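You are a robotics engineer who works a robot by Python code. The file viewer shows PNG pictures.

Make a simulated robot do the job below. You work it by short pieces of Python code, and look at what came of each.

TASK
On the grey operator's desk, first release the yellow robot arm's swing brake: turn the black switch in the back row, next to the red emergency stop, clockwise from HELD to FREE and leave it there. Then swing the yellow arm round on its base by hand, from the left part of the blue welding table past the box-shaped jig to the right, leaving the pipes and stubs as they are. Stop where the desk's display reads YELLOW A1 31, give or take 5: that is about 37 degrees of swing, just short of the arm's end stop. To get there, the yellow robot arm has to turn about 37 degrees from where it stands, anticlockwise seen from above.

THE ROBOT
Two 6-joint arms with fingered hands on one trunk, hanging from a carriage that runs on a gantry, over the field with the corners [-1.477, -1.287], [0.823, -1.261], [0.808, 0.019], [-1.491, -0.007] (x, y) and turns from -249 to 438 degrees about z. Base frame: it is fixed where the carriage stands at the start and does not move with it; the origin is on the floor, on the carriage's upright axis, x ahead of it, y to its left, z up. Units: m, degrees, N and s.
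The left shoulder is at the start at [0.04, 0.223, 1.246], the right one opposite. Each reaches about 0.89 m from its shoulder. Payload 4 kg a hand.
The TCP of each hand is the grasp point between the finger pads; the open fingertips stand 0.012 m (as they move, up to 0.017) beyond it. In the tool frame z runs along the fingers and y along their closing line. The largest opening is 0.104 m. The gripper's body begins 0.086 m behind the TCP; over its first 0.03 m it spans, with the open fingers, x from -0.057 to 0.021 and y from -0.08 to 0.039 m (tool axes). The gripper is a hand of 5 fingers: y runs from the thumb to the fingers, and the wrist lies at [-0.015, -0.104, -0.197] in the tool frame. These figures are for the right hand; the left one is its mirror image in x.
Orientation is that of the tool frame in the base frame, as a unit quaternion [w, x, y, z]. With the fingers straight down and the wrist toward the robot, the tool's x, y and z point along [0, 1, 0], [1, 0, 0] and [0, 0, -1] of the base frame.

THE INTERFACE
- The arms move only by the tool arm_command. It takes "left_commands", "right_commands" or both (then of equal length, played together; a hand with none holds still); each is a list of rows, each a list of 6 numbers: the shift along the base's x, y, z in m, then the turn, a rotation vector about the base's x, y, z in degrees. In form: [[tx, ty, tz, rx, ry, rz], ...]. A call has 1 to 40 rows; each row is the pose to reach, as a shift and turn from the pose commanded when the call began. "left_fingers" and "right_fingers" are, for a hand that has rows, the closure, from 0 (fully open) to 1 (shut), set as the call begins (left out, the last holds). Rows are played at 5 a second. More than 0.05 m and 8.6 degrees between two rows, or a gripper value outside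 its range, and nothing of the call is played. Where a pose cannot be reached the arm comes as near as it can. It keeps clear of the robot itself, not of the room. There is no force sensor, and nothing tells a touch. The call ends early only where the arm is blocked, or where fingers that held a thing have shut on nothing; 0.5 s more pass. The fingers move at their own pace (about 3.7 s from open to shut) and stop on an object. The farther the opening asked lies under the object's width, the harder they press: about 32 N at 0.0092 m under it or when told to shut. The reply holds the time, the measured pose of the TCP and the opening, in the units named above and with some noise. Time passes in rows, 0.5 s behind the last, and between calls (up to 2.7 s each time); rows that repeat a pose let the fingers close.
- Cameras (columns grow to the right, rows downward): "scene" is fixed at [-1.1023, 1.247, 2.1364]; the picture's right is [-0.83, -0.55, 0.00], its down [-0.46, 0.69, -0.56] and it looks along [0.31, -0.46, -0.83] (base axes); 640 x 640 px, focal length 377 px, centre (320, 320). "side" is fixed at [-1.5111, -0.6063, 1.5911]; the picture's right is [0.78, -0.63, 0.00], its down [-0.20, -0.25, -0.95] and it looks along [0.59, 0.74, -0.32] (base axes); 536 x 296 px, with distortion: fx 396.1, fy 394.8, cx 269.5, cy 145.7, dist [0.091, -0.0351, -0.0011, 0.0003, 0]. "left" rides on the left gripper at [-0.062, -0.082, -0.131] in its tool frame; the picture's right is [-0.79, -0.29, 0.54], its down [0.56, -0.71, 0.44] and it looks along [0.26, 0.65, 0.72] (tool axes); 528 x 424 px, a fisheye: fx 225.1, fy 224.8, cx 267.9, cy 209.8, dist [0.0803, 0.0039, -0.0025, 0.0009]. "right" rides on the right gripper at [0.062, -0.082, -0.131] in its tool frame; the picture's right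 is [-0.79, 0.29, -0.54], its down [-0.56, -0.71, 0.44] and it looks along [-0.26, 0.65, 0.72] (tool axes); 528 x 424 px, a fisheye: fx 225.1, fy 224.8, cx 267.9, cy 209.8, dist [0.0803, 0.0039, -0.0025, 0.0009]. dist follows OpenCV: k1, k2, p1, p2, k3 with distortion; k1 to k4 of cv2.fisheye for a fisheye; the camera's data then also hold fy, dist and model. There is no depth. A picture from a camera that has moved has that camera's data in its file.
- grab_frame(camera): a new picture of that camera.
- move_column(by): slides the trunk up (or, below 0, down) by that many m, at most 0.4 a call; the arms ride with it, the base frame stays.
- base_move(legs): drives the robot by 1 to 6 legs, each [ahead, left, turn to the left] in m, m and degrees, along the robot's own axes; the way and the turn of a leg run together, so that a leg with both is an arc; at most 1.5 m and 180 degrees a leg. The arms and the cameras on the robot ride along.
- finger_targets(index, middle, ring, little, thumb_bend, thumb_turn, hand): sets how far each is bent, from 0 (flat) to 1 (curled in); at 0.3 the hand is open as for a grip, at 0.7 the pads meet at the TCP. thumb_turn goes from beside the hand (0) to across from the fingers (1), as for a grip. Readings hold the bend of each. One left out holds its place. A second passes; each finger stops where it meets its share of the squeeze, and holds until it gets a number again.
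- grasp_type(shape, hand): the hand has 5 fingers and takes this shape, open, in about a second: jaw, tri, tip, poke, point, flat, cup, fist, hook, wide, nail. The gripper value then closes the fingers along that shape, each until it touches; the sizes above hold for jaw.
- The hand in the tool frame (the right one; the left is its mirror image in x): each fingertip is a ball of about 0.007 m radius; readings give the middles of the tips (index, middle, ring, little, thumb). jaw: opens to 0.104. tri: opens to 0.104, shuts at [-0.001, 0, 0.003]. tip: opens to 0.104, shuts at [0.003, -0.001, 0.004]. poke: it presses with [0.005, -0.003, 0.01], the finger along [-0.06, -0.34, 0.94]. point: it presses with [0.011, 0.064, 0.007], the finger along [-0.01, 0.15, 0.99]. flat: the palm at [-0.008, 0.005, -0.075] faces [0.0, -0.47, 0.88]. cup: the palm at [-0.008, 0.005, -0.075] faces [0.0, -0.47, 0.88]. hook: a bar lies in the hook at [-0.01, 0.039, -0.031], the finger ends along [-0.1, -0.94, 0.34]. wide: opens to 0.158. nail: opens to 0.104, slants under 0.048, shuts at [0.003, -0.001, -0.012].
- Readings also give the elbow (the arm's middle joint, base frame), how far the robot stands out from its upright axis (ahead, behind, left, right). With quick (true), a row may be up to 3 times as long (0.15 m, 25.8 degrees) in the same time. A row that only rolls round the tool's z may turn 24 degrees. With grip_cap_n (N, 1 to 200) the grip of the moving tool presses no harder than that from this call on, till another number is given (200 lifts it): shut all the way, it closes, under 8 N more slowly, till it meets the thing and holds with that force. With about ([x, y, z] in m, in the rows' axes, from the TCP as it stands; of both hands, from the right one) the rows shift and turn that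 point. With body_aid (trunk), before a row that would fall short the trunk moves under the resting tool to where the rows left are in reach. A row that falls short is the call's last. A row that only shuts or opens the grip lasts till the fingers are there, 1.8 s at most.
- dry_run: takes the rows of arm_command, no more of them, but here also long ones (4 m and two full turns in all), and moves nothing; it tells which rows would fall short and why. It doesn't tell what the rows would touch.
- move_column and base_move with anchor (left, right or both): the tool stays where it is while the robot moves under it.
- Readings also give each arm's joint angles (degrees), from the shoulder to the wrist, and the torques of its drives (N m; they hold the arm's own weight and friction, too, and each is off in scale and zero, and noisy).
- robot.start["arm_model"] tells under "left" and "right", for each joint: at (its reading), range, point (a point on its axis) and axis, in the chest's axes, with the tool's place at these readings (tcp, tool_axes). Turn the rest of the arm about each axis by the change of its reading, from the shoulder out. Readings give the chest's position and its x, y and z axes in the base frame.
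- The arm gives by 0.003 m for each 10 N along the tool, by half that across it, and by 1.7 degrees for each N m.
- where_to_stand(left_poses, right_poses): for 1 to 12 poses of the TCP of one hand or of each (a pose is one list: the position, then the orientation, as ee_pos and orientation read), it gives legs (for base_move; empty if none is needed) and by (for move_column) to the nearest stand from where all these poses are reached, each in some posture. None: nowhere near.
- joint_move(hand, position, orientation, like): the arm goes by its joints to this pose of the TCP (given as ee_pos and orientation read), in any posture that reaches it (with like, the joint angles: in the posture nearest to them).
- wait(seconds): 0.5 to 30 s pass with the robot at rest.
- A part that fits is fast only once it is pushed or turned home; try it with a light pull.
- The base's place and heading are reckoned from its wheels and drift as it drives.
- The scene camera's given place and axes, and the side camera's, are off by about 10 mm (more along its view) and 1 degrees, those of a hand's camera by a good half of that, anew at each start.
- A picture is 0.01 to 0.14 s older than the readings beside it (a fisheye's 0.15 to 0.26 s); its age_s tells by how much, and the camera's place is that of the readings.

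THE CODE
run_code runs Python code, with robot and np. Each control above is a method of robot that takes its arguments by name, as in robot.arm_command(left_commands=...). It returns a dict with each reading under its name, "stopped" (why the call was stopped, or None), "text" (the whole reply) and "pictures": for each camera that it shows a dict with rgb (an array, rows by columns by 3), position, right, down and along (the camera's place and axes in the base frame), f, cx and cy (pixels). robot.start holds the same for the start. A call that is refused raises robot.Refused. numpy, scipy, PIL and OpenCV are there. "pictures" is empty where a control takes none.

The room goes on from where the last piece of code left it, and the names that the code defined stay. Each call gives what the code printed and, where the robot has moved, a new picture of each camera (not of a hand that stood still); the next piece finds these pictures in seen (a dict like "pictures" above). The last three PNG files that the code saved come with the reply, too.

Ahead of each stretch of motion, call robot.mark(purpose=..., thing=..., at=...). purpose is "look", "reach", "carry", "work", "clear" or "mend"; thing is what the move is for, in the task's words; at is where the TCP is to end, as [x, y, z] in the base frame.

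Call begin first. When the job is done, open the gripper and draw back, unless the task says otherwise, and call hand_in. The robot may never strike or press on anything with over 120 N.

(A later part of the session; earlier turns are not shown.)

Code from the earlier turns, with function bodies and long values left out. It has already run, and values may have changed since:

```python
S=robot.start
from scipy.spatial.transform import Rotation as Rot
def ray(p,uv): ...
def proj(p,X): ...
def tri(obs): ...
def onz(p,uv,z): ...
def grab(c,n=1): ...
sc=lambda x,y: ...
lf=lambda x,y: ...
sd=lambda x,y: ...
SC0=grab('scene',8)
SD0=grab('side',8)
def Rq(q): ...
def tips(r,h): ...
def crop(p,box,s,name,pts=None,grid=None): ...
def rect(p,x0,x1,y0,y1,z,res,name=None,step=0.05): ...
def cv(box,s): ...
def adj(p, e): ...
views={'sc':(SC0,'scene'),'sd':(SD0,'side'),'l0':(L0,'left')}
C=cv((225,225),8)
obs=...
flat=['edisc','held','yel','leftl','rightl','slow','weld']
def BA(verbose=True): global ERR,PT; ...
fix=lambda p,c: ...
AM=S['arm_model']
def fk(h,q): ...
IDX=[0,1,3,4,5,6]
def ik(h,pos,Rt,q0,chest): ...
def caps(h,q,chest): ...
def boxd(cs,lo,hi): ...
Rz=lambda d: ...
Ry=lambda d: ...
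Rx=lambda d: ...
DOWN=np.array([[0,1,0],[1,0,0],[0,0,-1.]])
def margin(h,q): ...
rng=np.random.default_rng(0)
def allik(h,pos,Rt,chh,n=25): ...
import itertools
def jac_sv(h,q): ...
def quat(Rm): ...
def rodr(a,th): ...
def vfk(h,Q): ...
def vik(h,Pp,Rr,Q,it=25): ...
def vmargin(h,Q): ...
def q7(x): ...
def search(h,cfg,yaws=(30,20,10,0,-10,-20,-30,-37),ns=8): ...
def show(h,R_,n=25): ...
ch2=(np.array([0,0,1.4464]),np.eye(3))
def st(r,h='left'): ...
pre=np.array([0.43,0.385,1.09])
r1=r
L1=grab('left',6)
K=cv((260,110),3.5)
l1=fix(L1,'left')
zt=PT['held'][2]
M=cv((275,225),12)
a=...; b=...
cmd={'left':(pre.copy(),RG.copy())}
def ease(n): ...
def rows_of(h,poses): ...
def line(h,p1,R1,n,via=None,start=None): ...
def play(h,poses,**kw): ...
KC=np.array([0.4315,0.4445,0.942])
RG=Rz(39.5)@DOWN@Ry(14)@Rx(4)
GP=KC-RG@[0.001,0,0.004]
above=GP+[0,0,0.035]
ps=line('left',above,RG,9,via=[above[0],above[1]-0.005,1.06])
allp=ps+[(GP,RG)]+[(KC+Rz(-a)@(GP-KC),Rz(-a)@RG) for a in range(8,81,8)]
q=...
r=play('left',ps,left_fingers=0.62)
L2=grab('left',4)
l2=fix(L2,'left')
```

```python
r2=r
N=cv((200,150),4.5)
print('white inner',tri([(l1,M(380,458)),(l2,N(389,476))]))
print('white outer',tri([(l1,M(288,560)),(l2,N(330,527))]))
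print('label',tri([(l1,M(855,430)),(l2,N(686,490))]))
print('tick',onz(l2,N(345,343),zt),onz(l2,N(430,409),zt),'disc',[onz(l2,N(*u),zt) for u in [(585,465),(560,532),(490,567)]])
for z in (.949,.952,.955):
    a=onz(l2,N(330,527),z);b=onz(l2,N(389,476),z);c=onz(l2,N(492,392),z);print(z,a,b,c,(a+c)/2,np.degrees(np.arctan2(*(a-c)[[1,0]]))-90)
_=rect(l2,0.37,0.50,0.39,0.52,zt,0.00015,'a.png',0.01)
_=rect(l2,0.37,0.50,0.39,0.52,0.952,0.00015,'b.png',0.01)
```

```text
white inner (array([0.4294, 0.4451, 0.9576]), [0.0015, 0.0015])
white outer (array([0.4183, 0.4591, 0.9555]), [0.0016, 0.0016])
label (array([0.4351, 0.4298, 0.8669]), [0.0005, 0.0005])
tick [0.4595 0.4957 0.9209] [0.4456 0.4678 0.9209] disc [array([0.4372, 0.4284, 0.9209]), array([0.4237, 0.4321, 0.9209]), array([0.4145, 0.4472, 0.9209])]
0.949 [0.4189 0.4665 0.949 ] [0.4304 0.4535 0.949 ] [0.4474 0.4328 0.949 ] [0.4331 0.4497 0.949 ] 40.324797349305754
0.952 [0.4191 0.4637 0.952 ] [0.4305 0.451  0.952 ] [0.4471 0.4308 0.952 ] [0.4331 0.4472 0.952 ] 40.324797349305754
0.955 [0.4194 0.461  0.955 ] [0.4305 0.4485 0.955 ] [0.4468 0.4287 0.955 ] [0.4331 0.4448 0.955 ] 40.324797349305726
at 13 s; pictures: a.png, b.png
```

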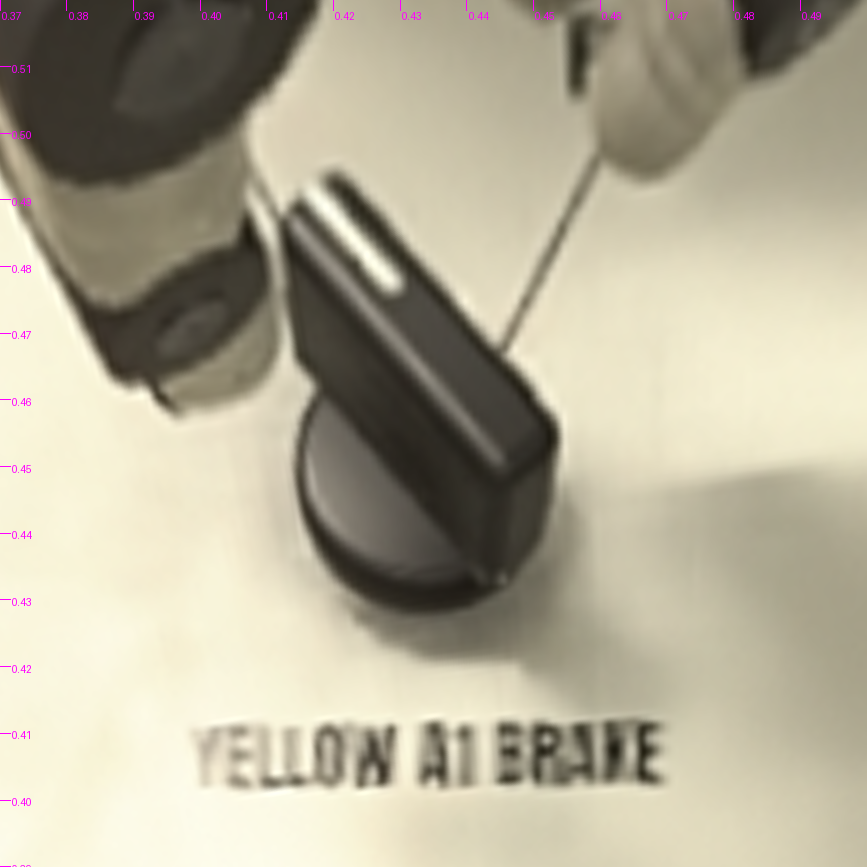

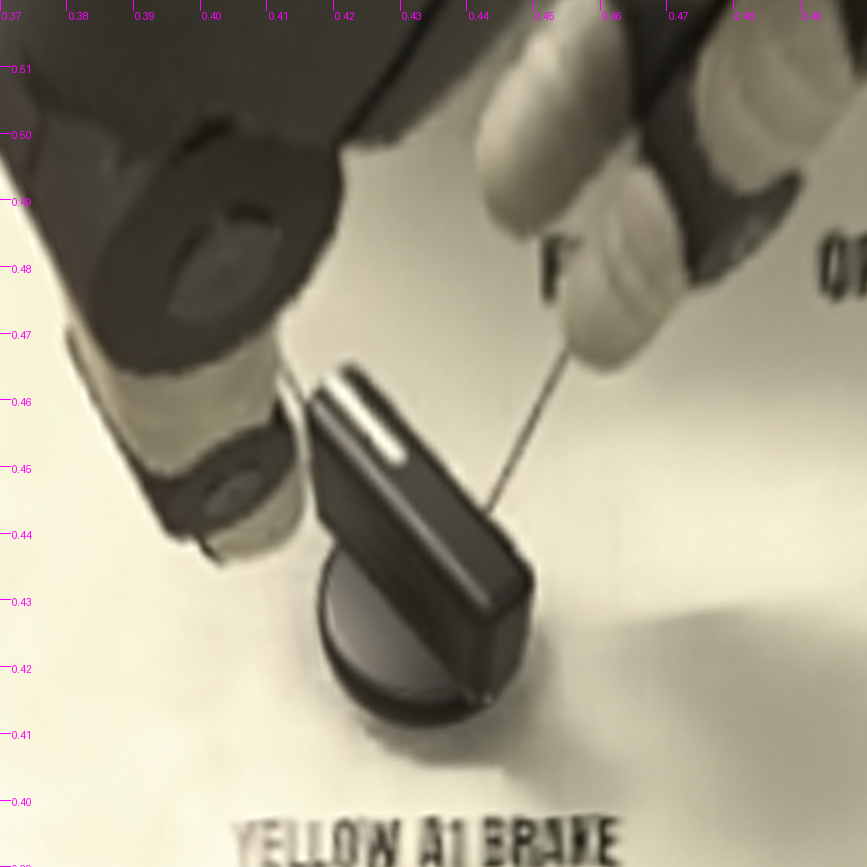

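```python
KC=np.array([0.4326,0.4453,0.9425])
GP=KC-RG@[0.001,0,0.004]
ps=line('left',GP,RG,4)
r=play('left',ps,left_fingers=0.7)
r=play('left',[ps[-1]]*2,left_fingers=1.0)
print(tips(r,'left'))
L3=grab('left',3);l3=fix(L3,'left')
crop(l3,(200,150,420,370),4.5,'a.png',np.vstack([tips(r,'left')[[0,1,4]],[KC[0],KC[1],0.953],[KC[0],KC[1],zt]]),20)
```

```text
t 14.3 stopped None
  ee_pos [0.434, 0.4438, 0.9465]
  orientation [-0.127, 0.422, 0.898, 0.019]
  opening 0.03
  bend [0.58, 0.58, 0.95, 0.96, 0.59, 1.0]
  fingertips [[-0.0079, 0.0237, 0.0037], [0.0102, 0.0226, 0.004], [0.0257, -0.007, -0.0557], [0.0411, -0.0098, -0.0609], [-0.0002, -0.0242, 0.0031]]
  joint angles [1.3, 13.9, 0.0, 94.7, -17.1, -78.7, 37.7]
  joint torques [8.71, 5.6, 1.15, 7.21, -1.32, 0.32, 0.14]
  elbow [0.0765, 0.3039, 1.11]
  base [0.0018, -0.002, 0.0] chest [-0.0002, 0.0006, 1.4467]
  err mm [-0.  -0.2  0.4] deg [-0.1  0.3 -0.3]
t 16.4 stopped None
  ee_pos [0.434, 0.4435, 0.9468]
  orientation [-0.124, 0.422, 0.898, 0.023]
  opening 0.0097
  bend [0.61, 0.67, 1.0, 1.0, 0.68, 1.0]
  fingertips [[-0.0069, 0.0178, 0.0038], [0.0095, 0.0114, 0.0041], [0.0258, -0.0064, -0.0636], [0.0413, -0.0099, -0.067], [0.0019, -0.0098, 0.002]]
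  joint angles [1.1, 13.7, 0.0, 94.9, -17.6, -78.3, 37.9]
  joint torques [8.99, 5.12, 1.11, 6.38, -1.29, 0.3, 0.02]
  elbow [0.077, 0.3027, 1.1119]
  base [0.0018, -0.002, 0.0] chest [-0.0003, 0.0005, 1.4467]
  err mm [-0.  -0.5  0.7] deg [ 0.2 -0.2 -0.4]
[[0.451  0.4503 0.9403]
 [0.436  0.4586 0.9444]
 [0.4262 0.4495 1.015 ]
 [0.4147 0.4584 1.0223]
 [0.4249 0.4389 0.9459]]
at 16 s; pictures: scene, left, side, a.png
```

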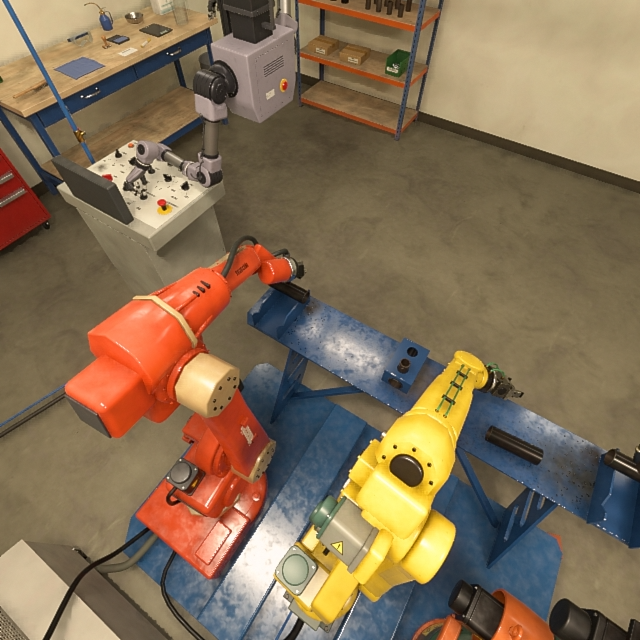

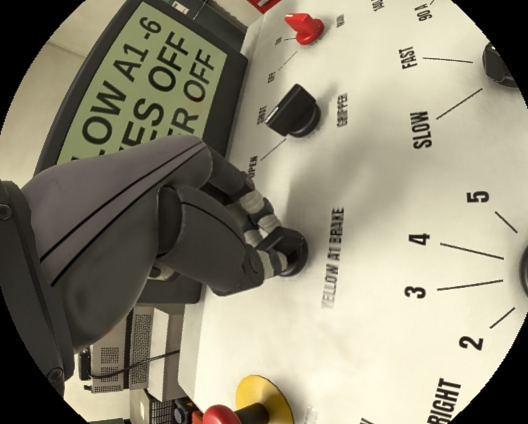

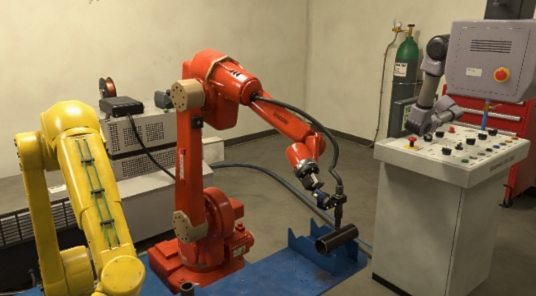

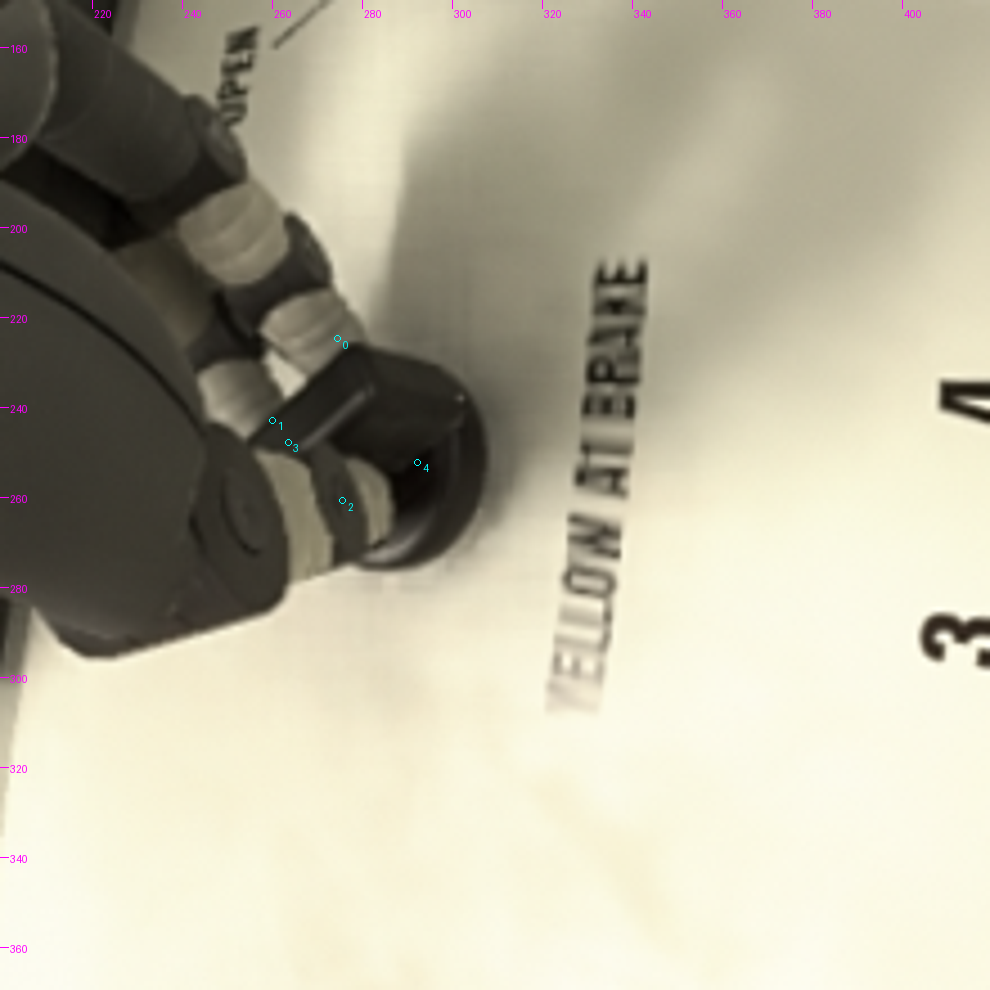

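```python
turn=lambda a:(KC+Rz(-a)@(GP-KC)+[0,0,0.001],Rz(-a)@RG)
ps=[turn(76*s) for s in ease(18)]
robot.mark(purpose='work',thing='black swing brake switch',at=ps[-1][0].tolist())
r=play('left',ps)
print(tips(r,'left'))
L4=grab('left',3);l4=fix(L4,'left')
crop(l4,(200,150,420,370),4.5,'a.png',np.vstack([tips(r,'left')[[0,1,4]],[KC[0],KC[1],0.953],[KC[0],KC[1],zt]]),20)
_=rect(l4,0.37,0.50,0.39,0.52,0.954,0.00015,'b.png',0.01)
```

```text
t 20.3 stopped None
  ee_pos [0.4319, 0.4435, 0.9457]
  orientation [-0.084, 0.884, 0.45, 0.095]
  opening 0.0097
  bend [0.61, 0.67, 1.0, 1.0, 0.68, 1.0]
  fingertips [[-0.0069, 0.0178, 0.0038], [0.0095, 0.0114, 0.0041], [0.027, -0.0039, -0.0648], [0.0432, -0.0075, -0.0706], [0.0007, -0.0088, 0.0024]]
  joint angles [-10.6, 38.3, 0.0, 103.9, 42.9, -54.9, -33.9]
  joint torques [7.92, 9.45, 1.08, 7.79, -0.19, 0.85, 0.17]
  elbow [0.0179, 0.4359, 1.1734]
  base [0.0018, -0.002, 0.0] chest [-0.0002, 0.0009, 1.4467]
  err mm [ 0.2 -0.1 -1.4] deg [-0.1 -0.3 -0.1]
[[0.4427 0.4287 0.9392]
 [0.447  0.4452 0.9433]
 [0.4383 0.4517 1.0152]
 [0.4442 0.465  1.025 ]
 [0.4254 0.4497 0.9441]]
at 20 s; pictures: scene, left, side, a.png, b.png
```

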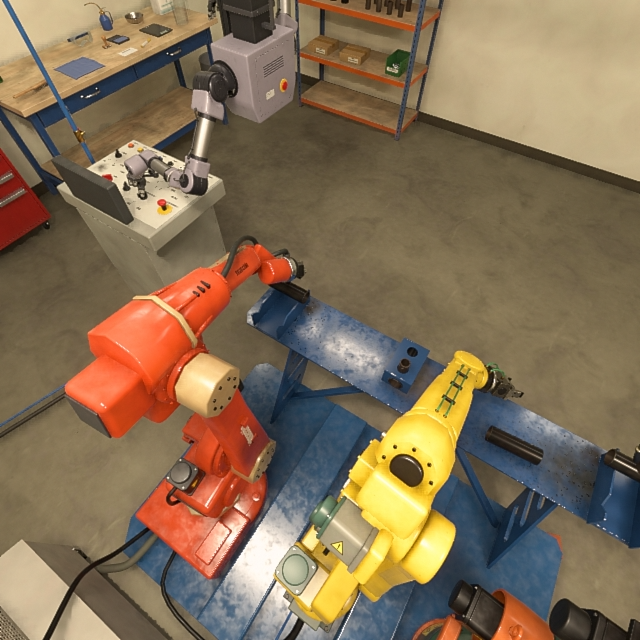

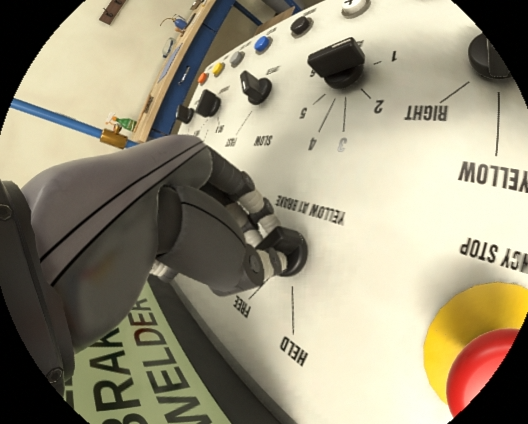

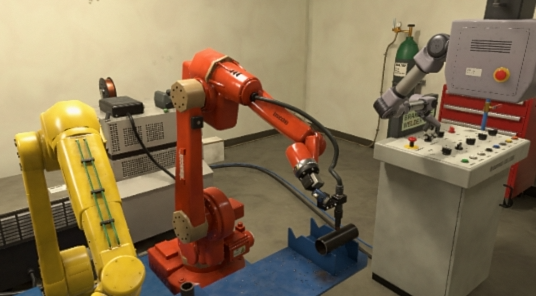

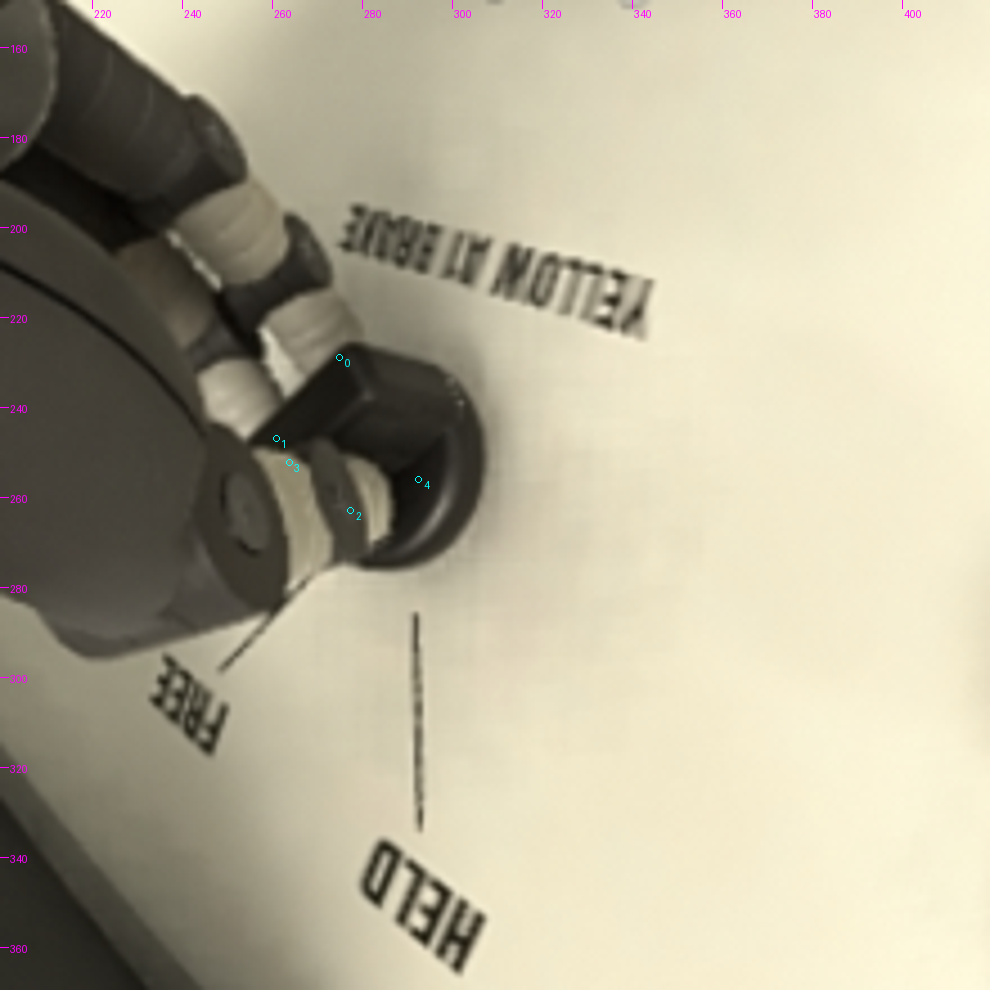

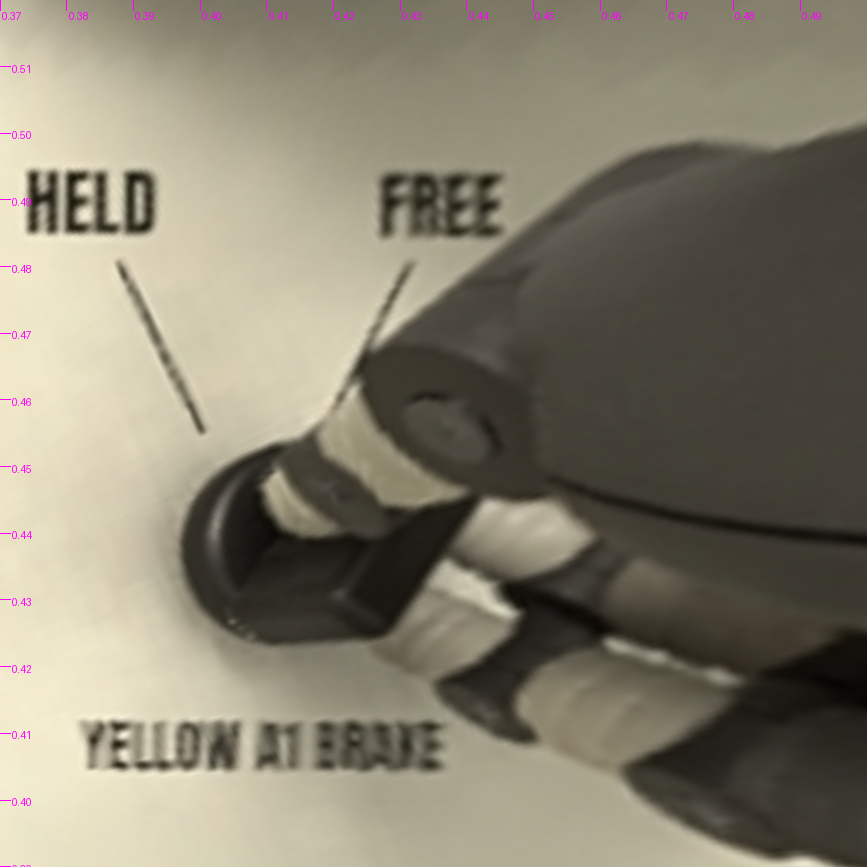

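```python
r4=r
s0=fix(SC0,'scene');d0=fix(SD0,'side')
for n in ('cl1','cl2','cl3','h1','h2','h3','h4','cap','stub','v1','v2','v3'): print(n,PT[n])
Bc=cv((260,470),6)
for z in (0.03,0.06,0.1):
    a=onz(s0,Bc(163,760),z);b=onz(s0,Bc(398,950),z);print(z,'bolts',a,b,(a+b)/2,np.linalg.norm(a-b))
_=rect(s0,-1.9,0.1,0.1,1.7,0.05,0.0018,'a.png',0.1)
_=rect(s0,-1.7,-0.2,0.1,1.3,0.9,0.0013,'b.png',0.1)
crop(d0,(160,30,380,250),4.5,'c.png',None,20)
```

```text
cl1 [-1.2012  0.7007  1.1257]
cl2 [-1.2097  0.6056  1.0543]
cl3 [-1.2175  0.5183  0.988 ]
h1 [-1.183   0.7723  1.1743]
h2 [-1.2065  0.7752  1.1742]
h3 [-1.2119  0.4498  0.9401]
h4 [-1.2356  0.4519  0.9399]
cap [-1.2291  0.3817  0.8912]
stub [-1.0217  0.4266  0.7163]
v1 [-0.4376  0.2909  0.6559]
v2 [-0.443   0.564   0.5576]
v3 [-0.2971  0.5686  0.6545]
0.03 bolts [-1.0606  1.3946  0.03  ] [-1.2686  1.3915  0.03  ] [-1.1646  1.3931  0.03  ] 0.20812028483629036
0.06 bolts [-1.0612  1.3926  0.06  ] [-1.2663  1.3894  0.06  ] [-1.1638  1.391   0.06  ] 0.2051599000898311
0.1 bolts [-1.0621  1.3898  0.1   ] [-1.2633  1.3868  0.1   ] [-1.1627  1.3883  0.1   ] 0.20121272042788563
at 20 s; pictures: a.png, b.png, c.png
```

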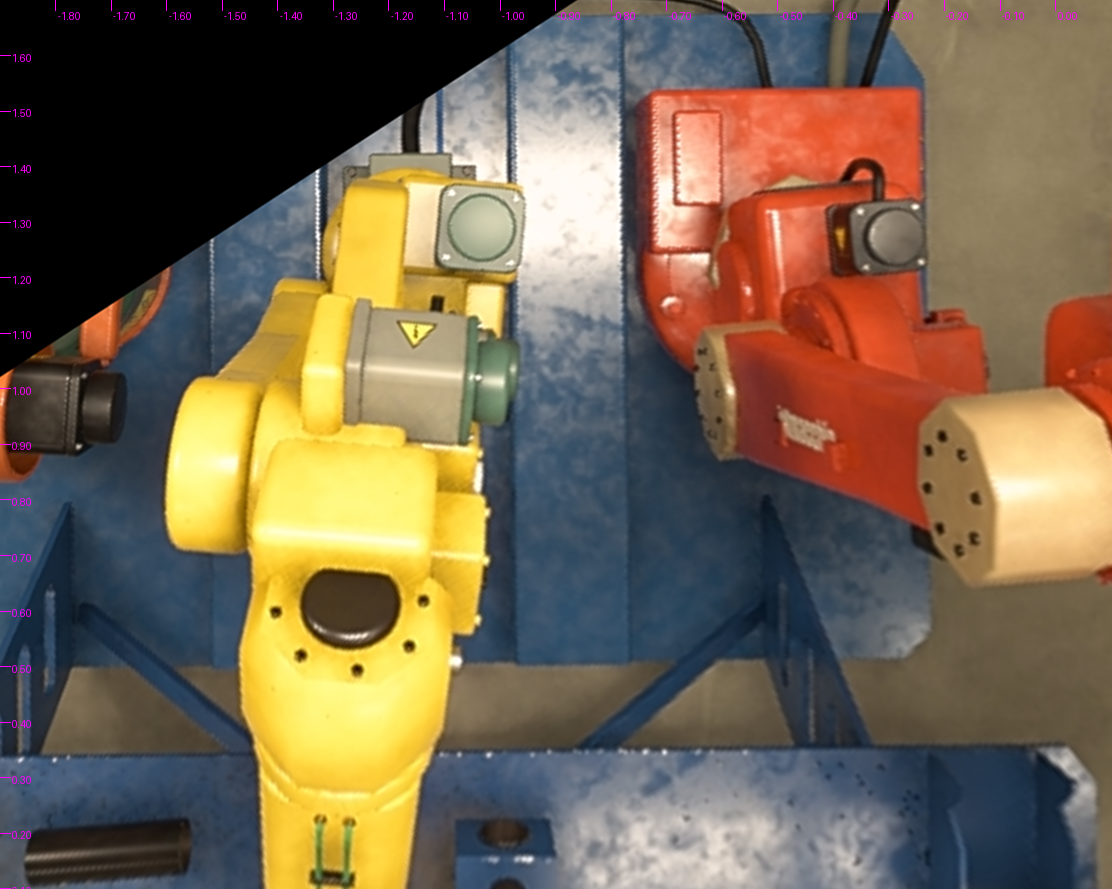

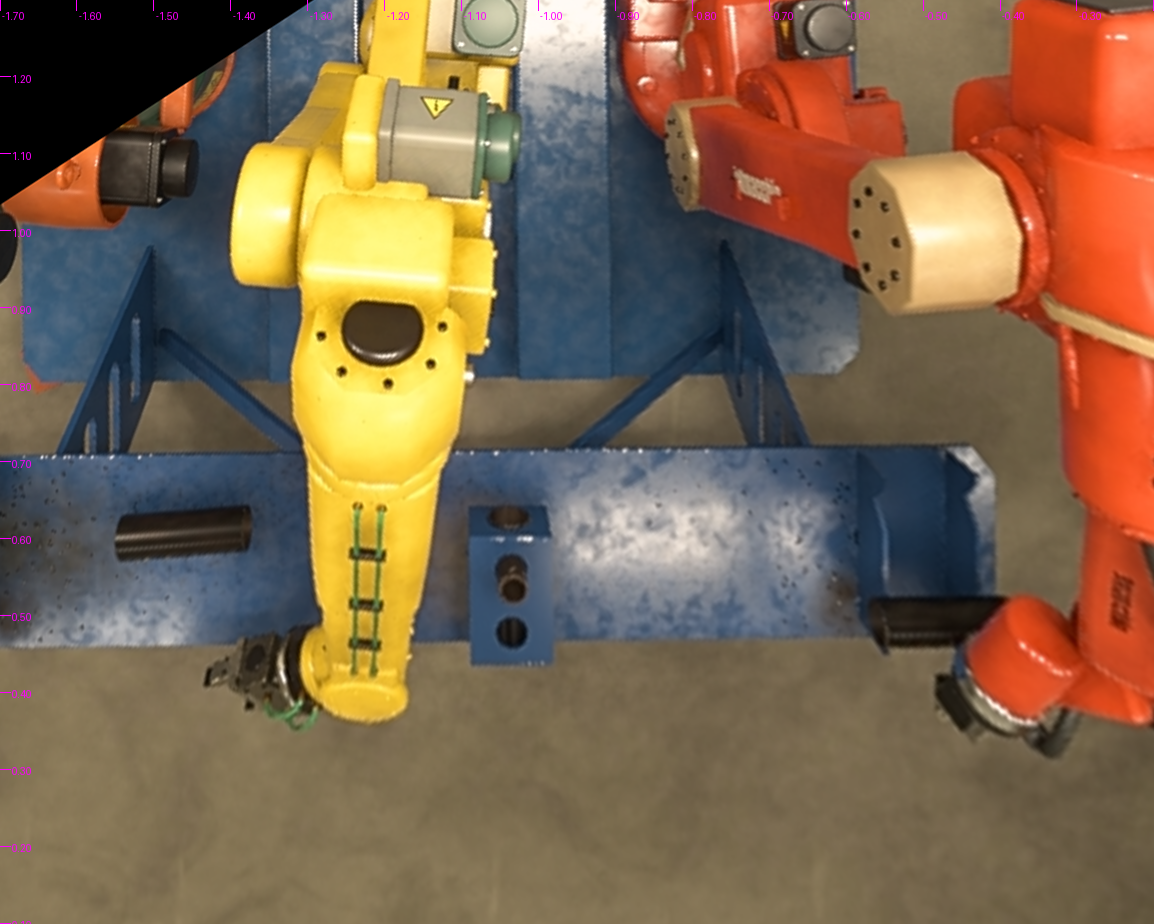

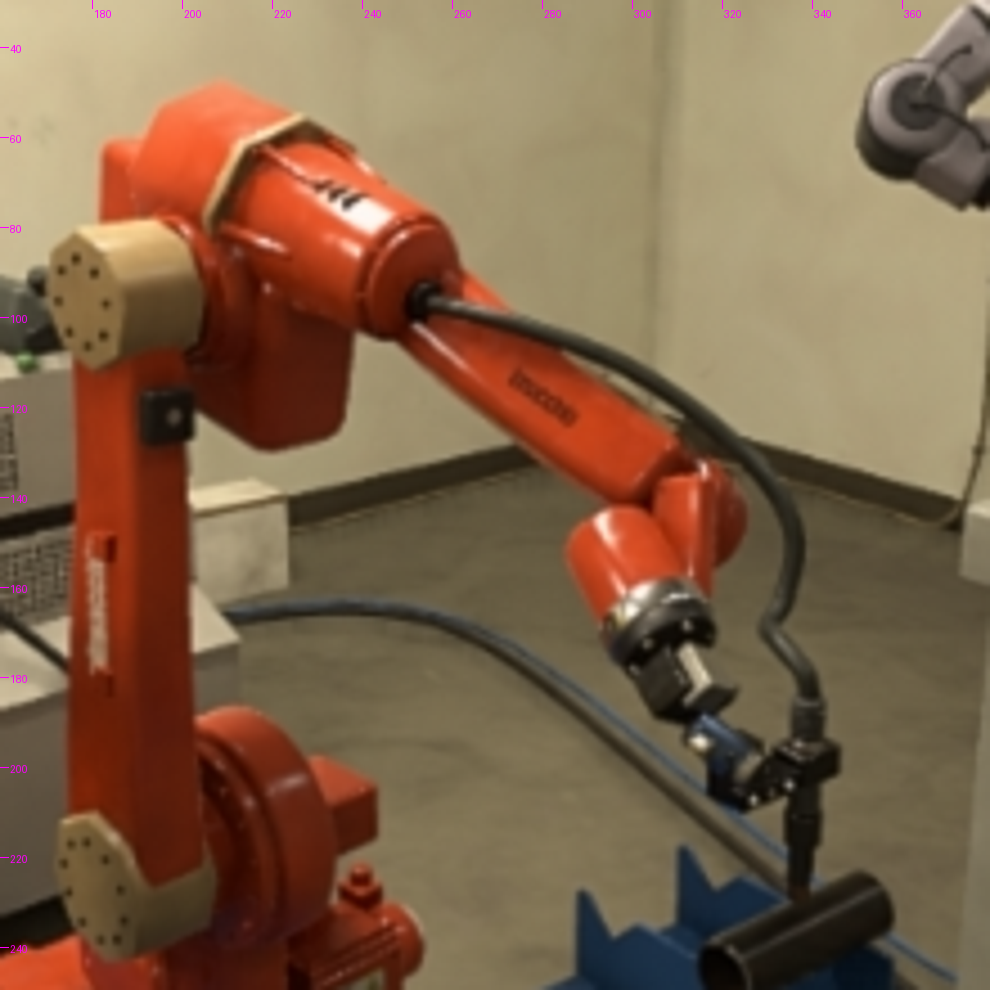

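```python
AX=np.array([-1.157,1.275,0])
uF=(PT['cl3']-PT['cl1']);uF/=np.linalg.norm(uF)
tF=np.cross([0,0,1],uF);tF/=np.linalg.norm(tF);nF=np.cross(uF,tF);print(uF,tF,nF)
mT=np.array([0,-.47,.88]);mT/=np.linalg.norm(mT);fT=np.array([0,mT[2],-mT[1]]);PALM=np.array([0.008,0.005,-0.075])
def handR(phi,yaw=0):
    inw=np.cross([0,0,1],tF);d=inw*np.cos(np.radians(phi))+np.array([0,0,-1])*np.sin(np.radians(phi))
    return Rz(yaw)@np.stack([np.cross(d,tF),d,tF],1)@np.stack([[1,0,0],fT,mT],1).T
CP=PT['cl3']-0.052*tF-0.04*nF
def push(a,phi,cp=None,ax=None):
    cp=CP if cp is None else cp; ax=AX if ax is None else ax
    Rm=handR(phi); return ax+Rz(a)@(cp-Rm@PALM-ax),Rz(a)@Rm
def segd(a,b,c,d):
    X=a+np.linspace(0,1,25)[:,None]*(b-a);u=d-c;s=np.clip((X-c)@u/(u@u),0,1);return np.linalg.norm(X-c-s[:,None]*u,axis=1).min()
def losclear(chh,ql):
    o=d0['position'];e=np.array([0.63,0.575,1.08]);c,Rc=chh
    m=min(segd(a,b,o,e)-rr for h,q in(('left',ql),('right',S['right_joint angles'])) for n,a,b,rr in caps(h,q,chh))
    m=min(m,segd(c+Rc@[.04,.23,0],c+Rc@[.04,-.23,0],o,e)-.075)
    X=((o+np.linspace(0,1,300)[:,None]*(e-o))-c)@Rc
    for lo,hi in(([-.17,-.15,-.2],[.12,.15,.15]),([-.14,-.08,0],[.04,.08,1.5]),([.0,-.1,.15],[.25,.1,.45])):
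        m=min(m,np.linalg.norm(np.maximum(0,np.maximum(np.array(lo)-X,X-np.array(hi))),axis=1).min())
    return m
cfg=np.array(list(itertools.product((0,15,30,45,60,75,90),(-1.4,-1.3,-1.2,-1.1,-1.0,-.9),(-.04,-.12,-.2),(0.2,),(25,40,54))))
def search2(cfg,ns=8,angs=(-6,0,6,12,18,24,30,36,41)):
    h='left';cfg=np.repeat(cfg,ns,0);rg=np.array(AM[h]['range'])[IDX]
    def tgt(cfg,a):
        RcT=Rot.from_euler('z',-cfg[:,0:1],degrees=True).as_matrix();D_={ph:push(a,ph) for ph in set(cfg[:,4])}
        return np.einsum('nij,nj->ni',RcT,np.array([D_[p][0] for p in cfg[:,4]])-cfg[:,1:4]-[0,0,1.2464]),RcT@np.array([D_[p][1] for p in cfg[:,4]])
    Q,e,sv=vik(h,*tgt(cfg,angs[0]),rng.uniform(rg[:,0],rg[:,1],(len(cfg),6)),25)
    Q=(Q+180)%360-180;k=(e<1e-4)&(vmargin(h,Q)>0);Q=Q[k];cfg=cfg[k];sv=sv[k]
    _,k=np.unique(np.hstack([cfg,(Q/3).round()]),axis=0,return_index=True);Q=Q[k];cfg=cfg[k];sv=sv[k]
    Q0=Q.copy();mg=vmargin(h,Q)
    for y in angs[1:]:
        Qn,e,s=vik(h,*tgt(cfg,y),Q,6);m=vmargin(h,Qn);k=(e<1e-4)&(m>0)&(np.abs(Qn-Q).max(1)<35)
        Q=Qn[k];cfg=cfg[k];Q0=Q0[k];sv=np.minimum(sv,s)[k];mg=np.minimum(mg,m)[k]
    return cfg,Q0,Q,mg,sv
c_,Q0,Q1,mg,sv=search2(cfg,12);print(len(c_))
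for i in np.argsort(-np.minimum(mg/20,sv/0.06))[:45]:
    chh=(c_[i,1:4]+[0,0,1.2464],Rz(c_[i,0]))
    print(c_[i].tolist(),round(mg[i]),round(sv[i],3),'los',round(losclear(chh,q7(Q1[i])),3),Q0[i].round().astype(int),Q1[i].round().astype(int))
```

```text
[-0.0707 -0.796  -0.6012] [ 0.9961 -0.0885  0.    ] [-0.0532 -0.5989  0.7991]
2
[30.0, -1.0, -0.04, 0.2, 25.0] 6 0.029 los -0.05 [ -55   51   45 -135  -58  -43] [  34    9   17  -81  -51 -137]
[30.0, -1.0, -0.04, 0.2, 25.0] 3 0.041 los -0.05 [-59  43  66  53  50 115] [ 29  13  47 121  57  12]
at 20 s; pictures: none, as the robot has not moved
```

```python
cfg=np.array(list(itertools.product((0,15,30,45,60,75,90),(-1.4,-1.3,-1.2,-1.1,-1.05,-1.0,-.95,-.9,-.8),(-.03,-.08,-.15),(-.2,-.1,0,0.1),(25,40,54))))
c_,Q0,Q1,mg,sv=search2(cfg,12);print(len(c_))
for i in np.argsort(-np.minimum(mg/20,sv/0.06))[:50]:
    chh=(c_[i,1:4]+[0,0,1.2464],Rz(c_[i,0]))
    print(c_[i].tolist(),round(mg[i]),round(sv[i],3),'los',round(losclear(chh,q7(Q1[i])),3),Q0[i].round().astype(int),Q1[i].round().astype(int))
```

```text
4
[75.0, -0.8, -0.15, -0.2, 25.0] 7 0.036 los 0.0 [ 48  62  52  96 -74  46] [ 65 -16  36 -53 -50 151]
[75.0, -0.8, -0.08, 0.0, 54.0] 6 0.039 los -0.018 [ 27  59  54  89 -78  53] [ 47 -17  49 -30 -59 148]
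[75.0, -0.8, -0.03, 0.1, 54.0] 5 0.042 los -0.04 [ 13  58  54  98 -68  44] [ 35 -18  51 -37 -49 153]
[75.0, -0.8, -0.08, -0.1, 54.0] 4 0.019 los 0.0 [ 28  67  64  94 -82  64] [ 53 -19  58 -28 -72 142]
at 20 s; pictures: none, as the robot has not moved
```

```python
cfg=np.array(list(itertools.product((0,15,30,45,60,75,90),(-1.4,-1.3,-1.2,-1.1,-1.05,-1.0,-.95,-.9,-.85,-.8,-.75,-.7),(-.02,-.08),(-.2,-.1,0,0.1,.2,.3),(25,40,54,70))))
for nm,cp in (('cl3',PT['cl3']-0.052*tF-0.04*nF),('cl2',PT['cl2']-0.02*uF-0.064*tF-0.045*nF),('cl1.5',(PT['cl1']+PT['cl2'])/2-0.066*tF-0.045*nF)):
    CP=cp
    c_,Q0,Q1,mg,sv=search2(cfg,10,angs=(-2.5,2,7,12,17,22,27,32,36,39));print(nm,CP,len(c_))
    for i in np.argsort(-np.minimum(mg/20,sv/0.06))[:16]:
        chh=(c_[i,1:4]+[0,0,1.2464],Rz(c_[i,0]))
        print(c_[i].tolist(),round(mg[i]),round(sv[i],3),'los',round(losclear(chh,q7(Q1[i])),3),Q0[i].round().astype(int),Q1[i].round().astype(int))
```

```text
cl3 [-1.2671  0.5469  0.956 ] 74
[60.0, -0.85, -0.02, 0.2, 70.0] 17 0.052 los -0.007 [-23  64  67 113 -46  60] [ 27  -4  57 -12 -53 155]
[60.0, -0.8, -0.02, 0.2, 70.0] 21 0.039 los -0.002 [-16  63  52 115 -55  49] [ 22   0  65  -6 -56 151]
[75.0, -0.75, -0.02, 0.1, 70.0] 12 0.042 los -0.058 [ 14  58  56  86 -78  60] [ 30 -11  71  -9 -70 138]
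[45.0, -0.9, -0.02, 0.2, 25.0] 12 0.043 los -0.028 [ -46   56   49 -147  -51  -40] [  18    3   44  -82  -45 -152]
[45.0, -0.9, -0.02, 0.2, 25.0] 12 0.035 los -0.028 [-49  47  66  39  43 120] [ 16   7  69 122  51  -2]
[60.0, -0.9, -0.02, 0.2, 70.0] 12 0.054 los -0.005 [-26  63  78 103 -40  73] [ 33  -8  46 -18 -49 160]
[60.0, -0.85, -0.08, 0.2, 70.0] 17 0.035 los -0.02 [  3  56  47  96 -61  56] [ 41  -1  32  -9 -43 155]
[75.0, -0.8, -0.08, 0.1, 70.0] 11 0.036 los -0.051 [ 31  47  46  70 -82  60] [ 46 -12  41 -11 -57 144]
[75.0, -0.75, -0.08, 0.0, 54.0] 11 0.042 los 0.0 [ 20  63  59  94 -72  58] [ 39 -12  67 -21 -65 136]
[45.0, -0.95, -0.02, 0.2, 25.0] 14 0.033 los -0.026 [-51  48  78  52  35 107] [ 24   2  58 115  51   3]
[60.0, -0.95, -0.08, 0.1, 70.0] 11 0.038 los -0.044 [-25  76  89 102 -40  91] [ 50  -9  33 -17 -54 161]
[15.0, -1.05, -0.02, 0.3, 40.0] 11 0.035 los 0.034 [-53  28  60  54  39 118] [ 23  24  35 139  48  26]
[45.0, -0.95, -0.02, 0.2, 25.0] 11 0.04 los -0.026 [ -48   57   59 -141  -44  -48] [  27    0   31  -89  -47 -145]
[45.0, -0.85, -0.02, 0.2, 25.0] 12 0.032 los -0.021 [-43  45  48  26  53 133] [ 10  12  76 128  51  -3]
[75.0, -0.75, -0.08, 0.0, 70.0] 15 0.032 los 0.0 [ 38  55  47  72 -92  62] [ 45  -8  65  -6 -78 138]
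[45.0, -1.0, -0.02, 0.2, 25.0] 16 0.03 los -0.011 [-50  49  88  65  30  92] [ 35  -2  40 105  51  13]
cl2 [-1.2696  0.6541  1.0303] 146
[60.0, -0.95, -0.02, 0.2, 70.0] 18 0.06 los 0.007 [  0  58  73  84 -61  85] [ 46  -2  38 -10 -53 154]
[60.0, -0.9, -0.02, 0.2, 70.0] 22 0.049 los -0.005 [  2  60  63  91 -62  75] [ 39   2  50  -4 -58 150]
[60.0, -0.9, -0.02, 0.2, 54.0] 15 0.047 los -0.005 [-10  64  70 106 -41  63] [ 36  -1  49 -25 -48 157]
[60.0, -0.9, -0.08, 0.1, 54.0] 22 0.044 los -0.026 [  3  68  67  99 -53  71] [ 48   2  45 -19 -55 150]
[60.0, -0.95, -0.08, 0.1, 54.0] 15 0.051 los -0.044 [  2  66  76  91 -50  82] [ 55  -2  31 -26 -50 157]
[75.0, -0.8, -0.02, 0.1, 54.0] 15 0.044 los -0.032 [ 32  51  53  79 -74  58] [ 41  -8  60 -18 -60 137]
[60.0, -0.85, -0.02, 0.2, 54.0] 20 0.043 los -0.007 [ -5  64  57 113 -48  51] [ 31   3  58 -18 -50 152]
[60.0, -1.0, -0.02, 0.1, 70.0] 16 0.043 los 0.012 [ -7  72  92  89 -57 104] [ 51  -7  45 -13 -67 156]
[60.0, -0.95, -0.08, 0.0, 70.0] 19 0.042 los -0.003 [ 20  68  75  86 -81  95] [ 63   0  41  -5 -74 149]
[75.0, -0.8, -0.02, 0.0, 54.0] 14 0.05 los -0.029 [ 33  58  65  82 -80  70] [ 46  -9  69 -17 -74 133]
[75.0, -0.8, -0.08, -0.1, 40.0] 15 0.041 los 0.0 [ 55  52  53  73 -81  61] [ 60  -8  55 -25 -64 133]
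[75.0, -0.8, -0.08, -0.1, 25.0] 14 0.049 los 0.0 [ 43  57  61  90 -64  53] [ 55  -9  56 -39 -51 134]
[75.0, -0.8, -0.02, 0.1, 25.0] 14 0.043 los -0.032 [ 18  56  57 113 -50  29] [ 34  -9  54 -58 -34 157]
[75.0, -0.8, -0.08, 0.0, 25.0] 15 0.041 los -0.018 [ 39  53  51  95 -60  40] [ 49  -8  47 -47 -39 147]
[75.0, -0.8, -0.02, -0.1, 54.0] 14 0.048 los -0.046 [ 43  60  69  80 -91  77] [ 55  -9  72 -16 -86 131]
[75.0, -0.75, -0.02, 0.0, 40.0] 17 0.04 los -0.045 [ 30  62  57  96 -69  52] [ 40  -6  76 -22 -64 129]
cl1.5 [-1.2688  0.6859  1.054 ] 143
[60.0, -0.95, -0.02, 0.2, 70.0] 20 0.056 los 0.007 [ 11  55  66  80 -68  83] [ 49   0  36  -6 -54 152]
[60.0, -1.0, -0.02, 0.1, 70.0] 19 0.054 los 0.012 [  7  64  86  83 -70 102] [ 55  -4  43 -10 -67 153]
[60.0, -0.9, -0.02, 0.2, 54.0] 19 0.05 los -0.005 [  0  62  65 100 -48  65] [ 38   2  49 -20 -49 153]
[60.0, -0.9, -0.08, 0.1, 40.0] 17 0.046 los -0.026 [  7  67  64 105 -44  59] [ 49   3  41 -33 -45 155]
[75.0, -0.8, -0.02, 0.0, 40.0] 15 0.05 los -0.029 [ 35  57  63  86 -70  61] [ 47  -8  67 -25 -62 131]
[75.0, -0.8, -0.02, -0.2, 40.0] 15 0.046 los -0.022 [ 64  55  62  71 -93  72] [ 67  -8  67 -22 -82 125]
[75.0, -0.8, -0.02, -0.1, 40.0] 15 0.049 los -0.046 [ 45  59  66  82 -80  69] [ 55  -8  70 -24 -74 127]
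[60.0, -0.95, -0.02, 0.1, 70.0] 23 0.043 los -0.005 [  4  70  80  91 -67  94] [ 49   0  55  -5 -73 149]
[60.0, -0.9, -0.02, 0.2, 70.0] 25 0.043 los -0.005 [ 14  57  56  84 -70  73] [ 43   5  48  -1 -60 147]
[60.0, -0.9, -0.08, 0.1, 54.0] 24 0.042 los -0.026 [ 19  62  58  89 -63  70] [ 53   4  41 -16 -55 148]
[75.0, -0.85, -0.08, 0.0, 25.0] 14 0.045 los -0.039 [ 43  47  55  84 -59  48] [ 58  -9  32 -54 -37 157]
[75.0, -0.8, -0.02, 0.0, 54.0] 17 0.042 los -0.029 [ 48  51  53  70 -87  65] [ 52  -6  64 -13 -74 133]
[60.0, -0.95, -0.08, 0.0, 54.0] 23 0.042 los -0.003 [ 17  70  77  88 -65  89] [ 62   0  41 -19 -65 148]
[75.0, -0.8, -0.02, -0.1, 54.0] 15 0.041 los -0.046 [ 60  52  55  65 -97  70] [ 61  -6  66 -13 -85 131]
[75.0, -0.8, -0.02, 0.1, 25.0] 16 0.041 los -0.032 [ 29  52  50 104 -55  31] [ 38  -7  52 -52 -34 153]
[60.0, -1.0, -0.02, 0.1, 54.0] 16 0.041 los 0.012 [-10  74  93  87 -39 100] [ 50  -7  44 -28 -59 156]
at 20 s; pictures: none, as the robot has not moved
```

```python
CP=PT['cl2']-0.02*uF-0.064*tF-0.04*nF
cfg=np.array(list(itertools.product((50,54,58,62,66,70),(-1.02,-1.0,-.98,-.96,-.94,-.92),(-.015,),(.2,),(54,62,70))))
c_,Q0,Q1,mg,sv=search2(cfg,25,angs=(-3.5,2,7,12,17,22,27,32,36,39))
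for i in np.argsort(-np.minimum(mg/20,sv/0.06))[:30]:
    chh=(c_[i,1:4]+[0,0,1.2464],Rz(c_[i,0]))
    print(c_[i].tolist(),round(mg[i]),round(sv[i],3),'los',round(losclear(chh,q7(Q1[i])),3),Q0[i].round().astype(int),Q1[i].round().astype(int))
O=cv((160,30),4.5)
print('orange logo',tri([(s0,C(135,352)),(d0,O(543,395))]))
print('orange wrist back',tri([(s0,C(328,400)),(d0,O(605,535))]))
print('orange wrist top',tri([(s0,C(265,160)),(d0,O(708,465))]))
print('hose',tri([(s0,C(185,100)),(d0,O(700,405))]),tri([(s0,C(185,100)),(d0,O(760,465))]))
```

```text
[62.0, -0.94, -0.015, 0.2, 70.0] 19 0.058 los 0.013 [  4  57  70  84 -64  80] [ 45  -4  41 -10 -55 153]
[62.0, -0.92, -0.015, 0.2, 70.0] 20 0.054 los 0.007 [  5  58  66  86 -65  77] [ 42  -3  46  -8 -57 151]
[62.0, -0.92, -0.015, 0.2, 62.0] 18 0.056 los 0.007 [ -2  60  70  92 -54  73] [ 40  -4  46 -18 -52 154]
[58.0, -0.94, -0.015, 0.2, 70.0] 18 0.052 los 0.003 [ -8  65  72  96 -55  80] [ 40   0  49  -8 -59 154]
[66.0, -0.92, -0.015, 0.2, 70.0] 17 0.057 los 0.011 [ 15  50  63  76 -72  75] [ 47  -6  36 -11 -52 151]
[58.0, -0.92, -0.015, 0.2, 62.0] 17 0.05 los -0.002 [-15  68  71 107 -44  70] [ 36   0  53 -15 -55 155]
[58.0, -0.96, -0.015, 0.2, 70.0] 16 0.055 los 0.009 [ -8  64  75  93 -55  84] [ 43  -2  44 -10 -56 156]
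[62.0, -0.96, -0.015, 0.2, 70.0] 16 0.056 los 0.019 [  4  55  73  81 -64  84] [ 48  -6  34 -12 -52 156]
[58.0, -0.92, -0.015, 0.2, 70.0] 20 0.048 los -0.002 [ -8  66  68  99 -56  76] [ 38   2  53  -6 -60 152]
[58.0, -0.94, -0.015, 0.2, 62.0] 15 0.052 los 0.003 [-15  68  75 103 -43  75] [ 38  -2  49 -18 -54 157]
[66.0, -0.92, -0.015, 0.2, 62.0] 15 0.06 los 0.011 [  9  52  68  82 -61  73] [ 44  -8  37 -21 -48 155]
[62.0, -0.94, -0.015, 0.2, 62.0] 15 0.06 los 0.013 [ -2  59  74  89 -53  77] [ 43  -6  41 -21 -50 157]
[66.0, -0.94, -0.015, 0.2, 70.0] 15 0.045 los 0.02 [ 14  49  67  74 -71  79] [ 50  -8  29 -13 -49 154]
[54.0, -0.96, -0.015, 0.2, 70.0] 16 0.043 los -0.001 [-23  74  76 110 -43  80] [ 38   2  52  -7 -60 156]
[58.0, -0.98, -0.015, 0.2, 70.0] 14 0.059 los 0.015 [ -8  62  78  89 -55  88] [ 46  -3  38 -12 -54 158]
[54.0, -0.98, -0.015, 0.2, 70.0] 14 0.046 los 0.005 [-22  72  80 104 -43  85] [ 41   1  47  -9 -58 158]
[54.0, -0.94, -0.015, 0.2, 70.0] 17 0.041 los -0.007 [-23  74  73 114 -45  75] [ 36   4  56  -5 -62 155]
[66.0, -0.94, -0.015, 0.2, 62.0] 13 0.049 los 0.02 [  8  51  71  79 -61  76] [ 48  -9  30 -24 -45 159]
[58.0, -0.96, -0.015, 0.2, 62.0] 13 0.055 los 0.009 [-15  66  79  98 -42  80] [ 41  -3  44 -20 -52 159]
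[62.0, -0.92, -0.015, 0.2, 54.0] 13 0.055 los 0.007 [ -7  62  73  99 -43  67] [ 38  -5  45 -30 -46 159]
[62.0, -0.98, -0.015, 0.2, 70.0] 13 0.038 los 0.026 [  4  54  76  78 -64  87] [ 52  -7  26 -15 -48 159]
[54.0, -0.92, -0.015, 0.2, 70.0] 18 0.037 los -0.011 [-22  74  68 117 -47  70] [ 34   6  60  -3 -63 154]
[54.0, -1.0, -0.015, 0.2, 70.0] 12 0.049 los 0.012 [-21  71  83  99 -43  91] [ 44  -1  42 -11 -56 160]
[62.0, -0.96, -0.015, 0.2, 62.0] 12 0.057 los 0.019 [ -2  57  77  85 -53  81] [ 46  -7  35 -24 -47 160]
[70.0, -0.92, -0.015, 0.2, 62.0] 12 0.038 los 0.008 [ 18  45  64  73 -67  70] [ 50 -11  24 -25 -42 158]
[58.0, -1.0, -0.015, 0.2, 70.0] 12 0.049 los 0.022 [ -7  60  81  85 -56  92] [ 49  -5  31 -14 -50 160]
[66.0, -0.92, -0.015, 0.2, 54.0] 11 0.056 los 0.011 [  4  54  71  87 -51  68] [ 43  -9  36 -33 -43 161]
[58.0, -0.98, -0.015, 0.2, 62.0] 10 0.057 los 0.015 [-14  65  82  92 -42  85] [ 44  -5  38 -23 -49 162]
[54.0, -1.02, -0.015, 0.2, 70.0] 10 0.053 los 0.02 [-19  68  85  93 -44  95] [ 47  -2  35 -13 -52 162]
[70.0, -0.92, -0.015, 0.2, 70.0] 13 0.029 los 0.008 [ 24  43  59  68 -76  73] [ 54 -10  22 -13 -45 153]
orange logo (array([-0.4158,  0.6641,  1.1484]), [0.0, 0.0])
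orange wrist back (array([-0.4256,  0.5641,  1.0311]), [0.0037, 0.0037])
orange wrist top (array([-0.3515,  0.5053,  1.1004]), [0.0038, 0.0038])
hose (array([-0.3356,  0.5331,  1.1509]), [0.0024, 0.0024]) (array([-0.2921,  0.4924,  1.0937]), [0.0016, 0.0016])
at 20 s; pictures: none, as the robot has not moved
```

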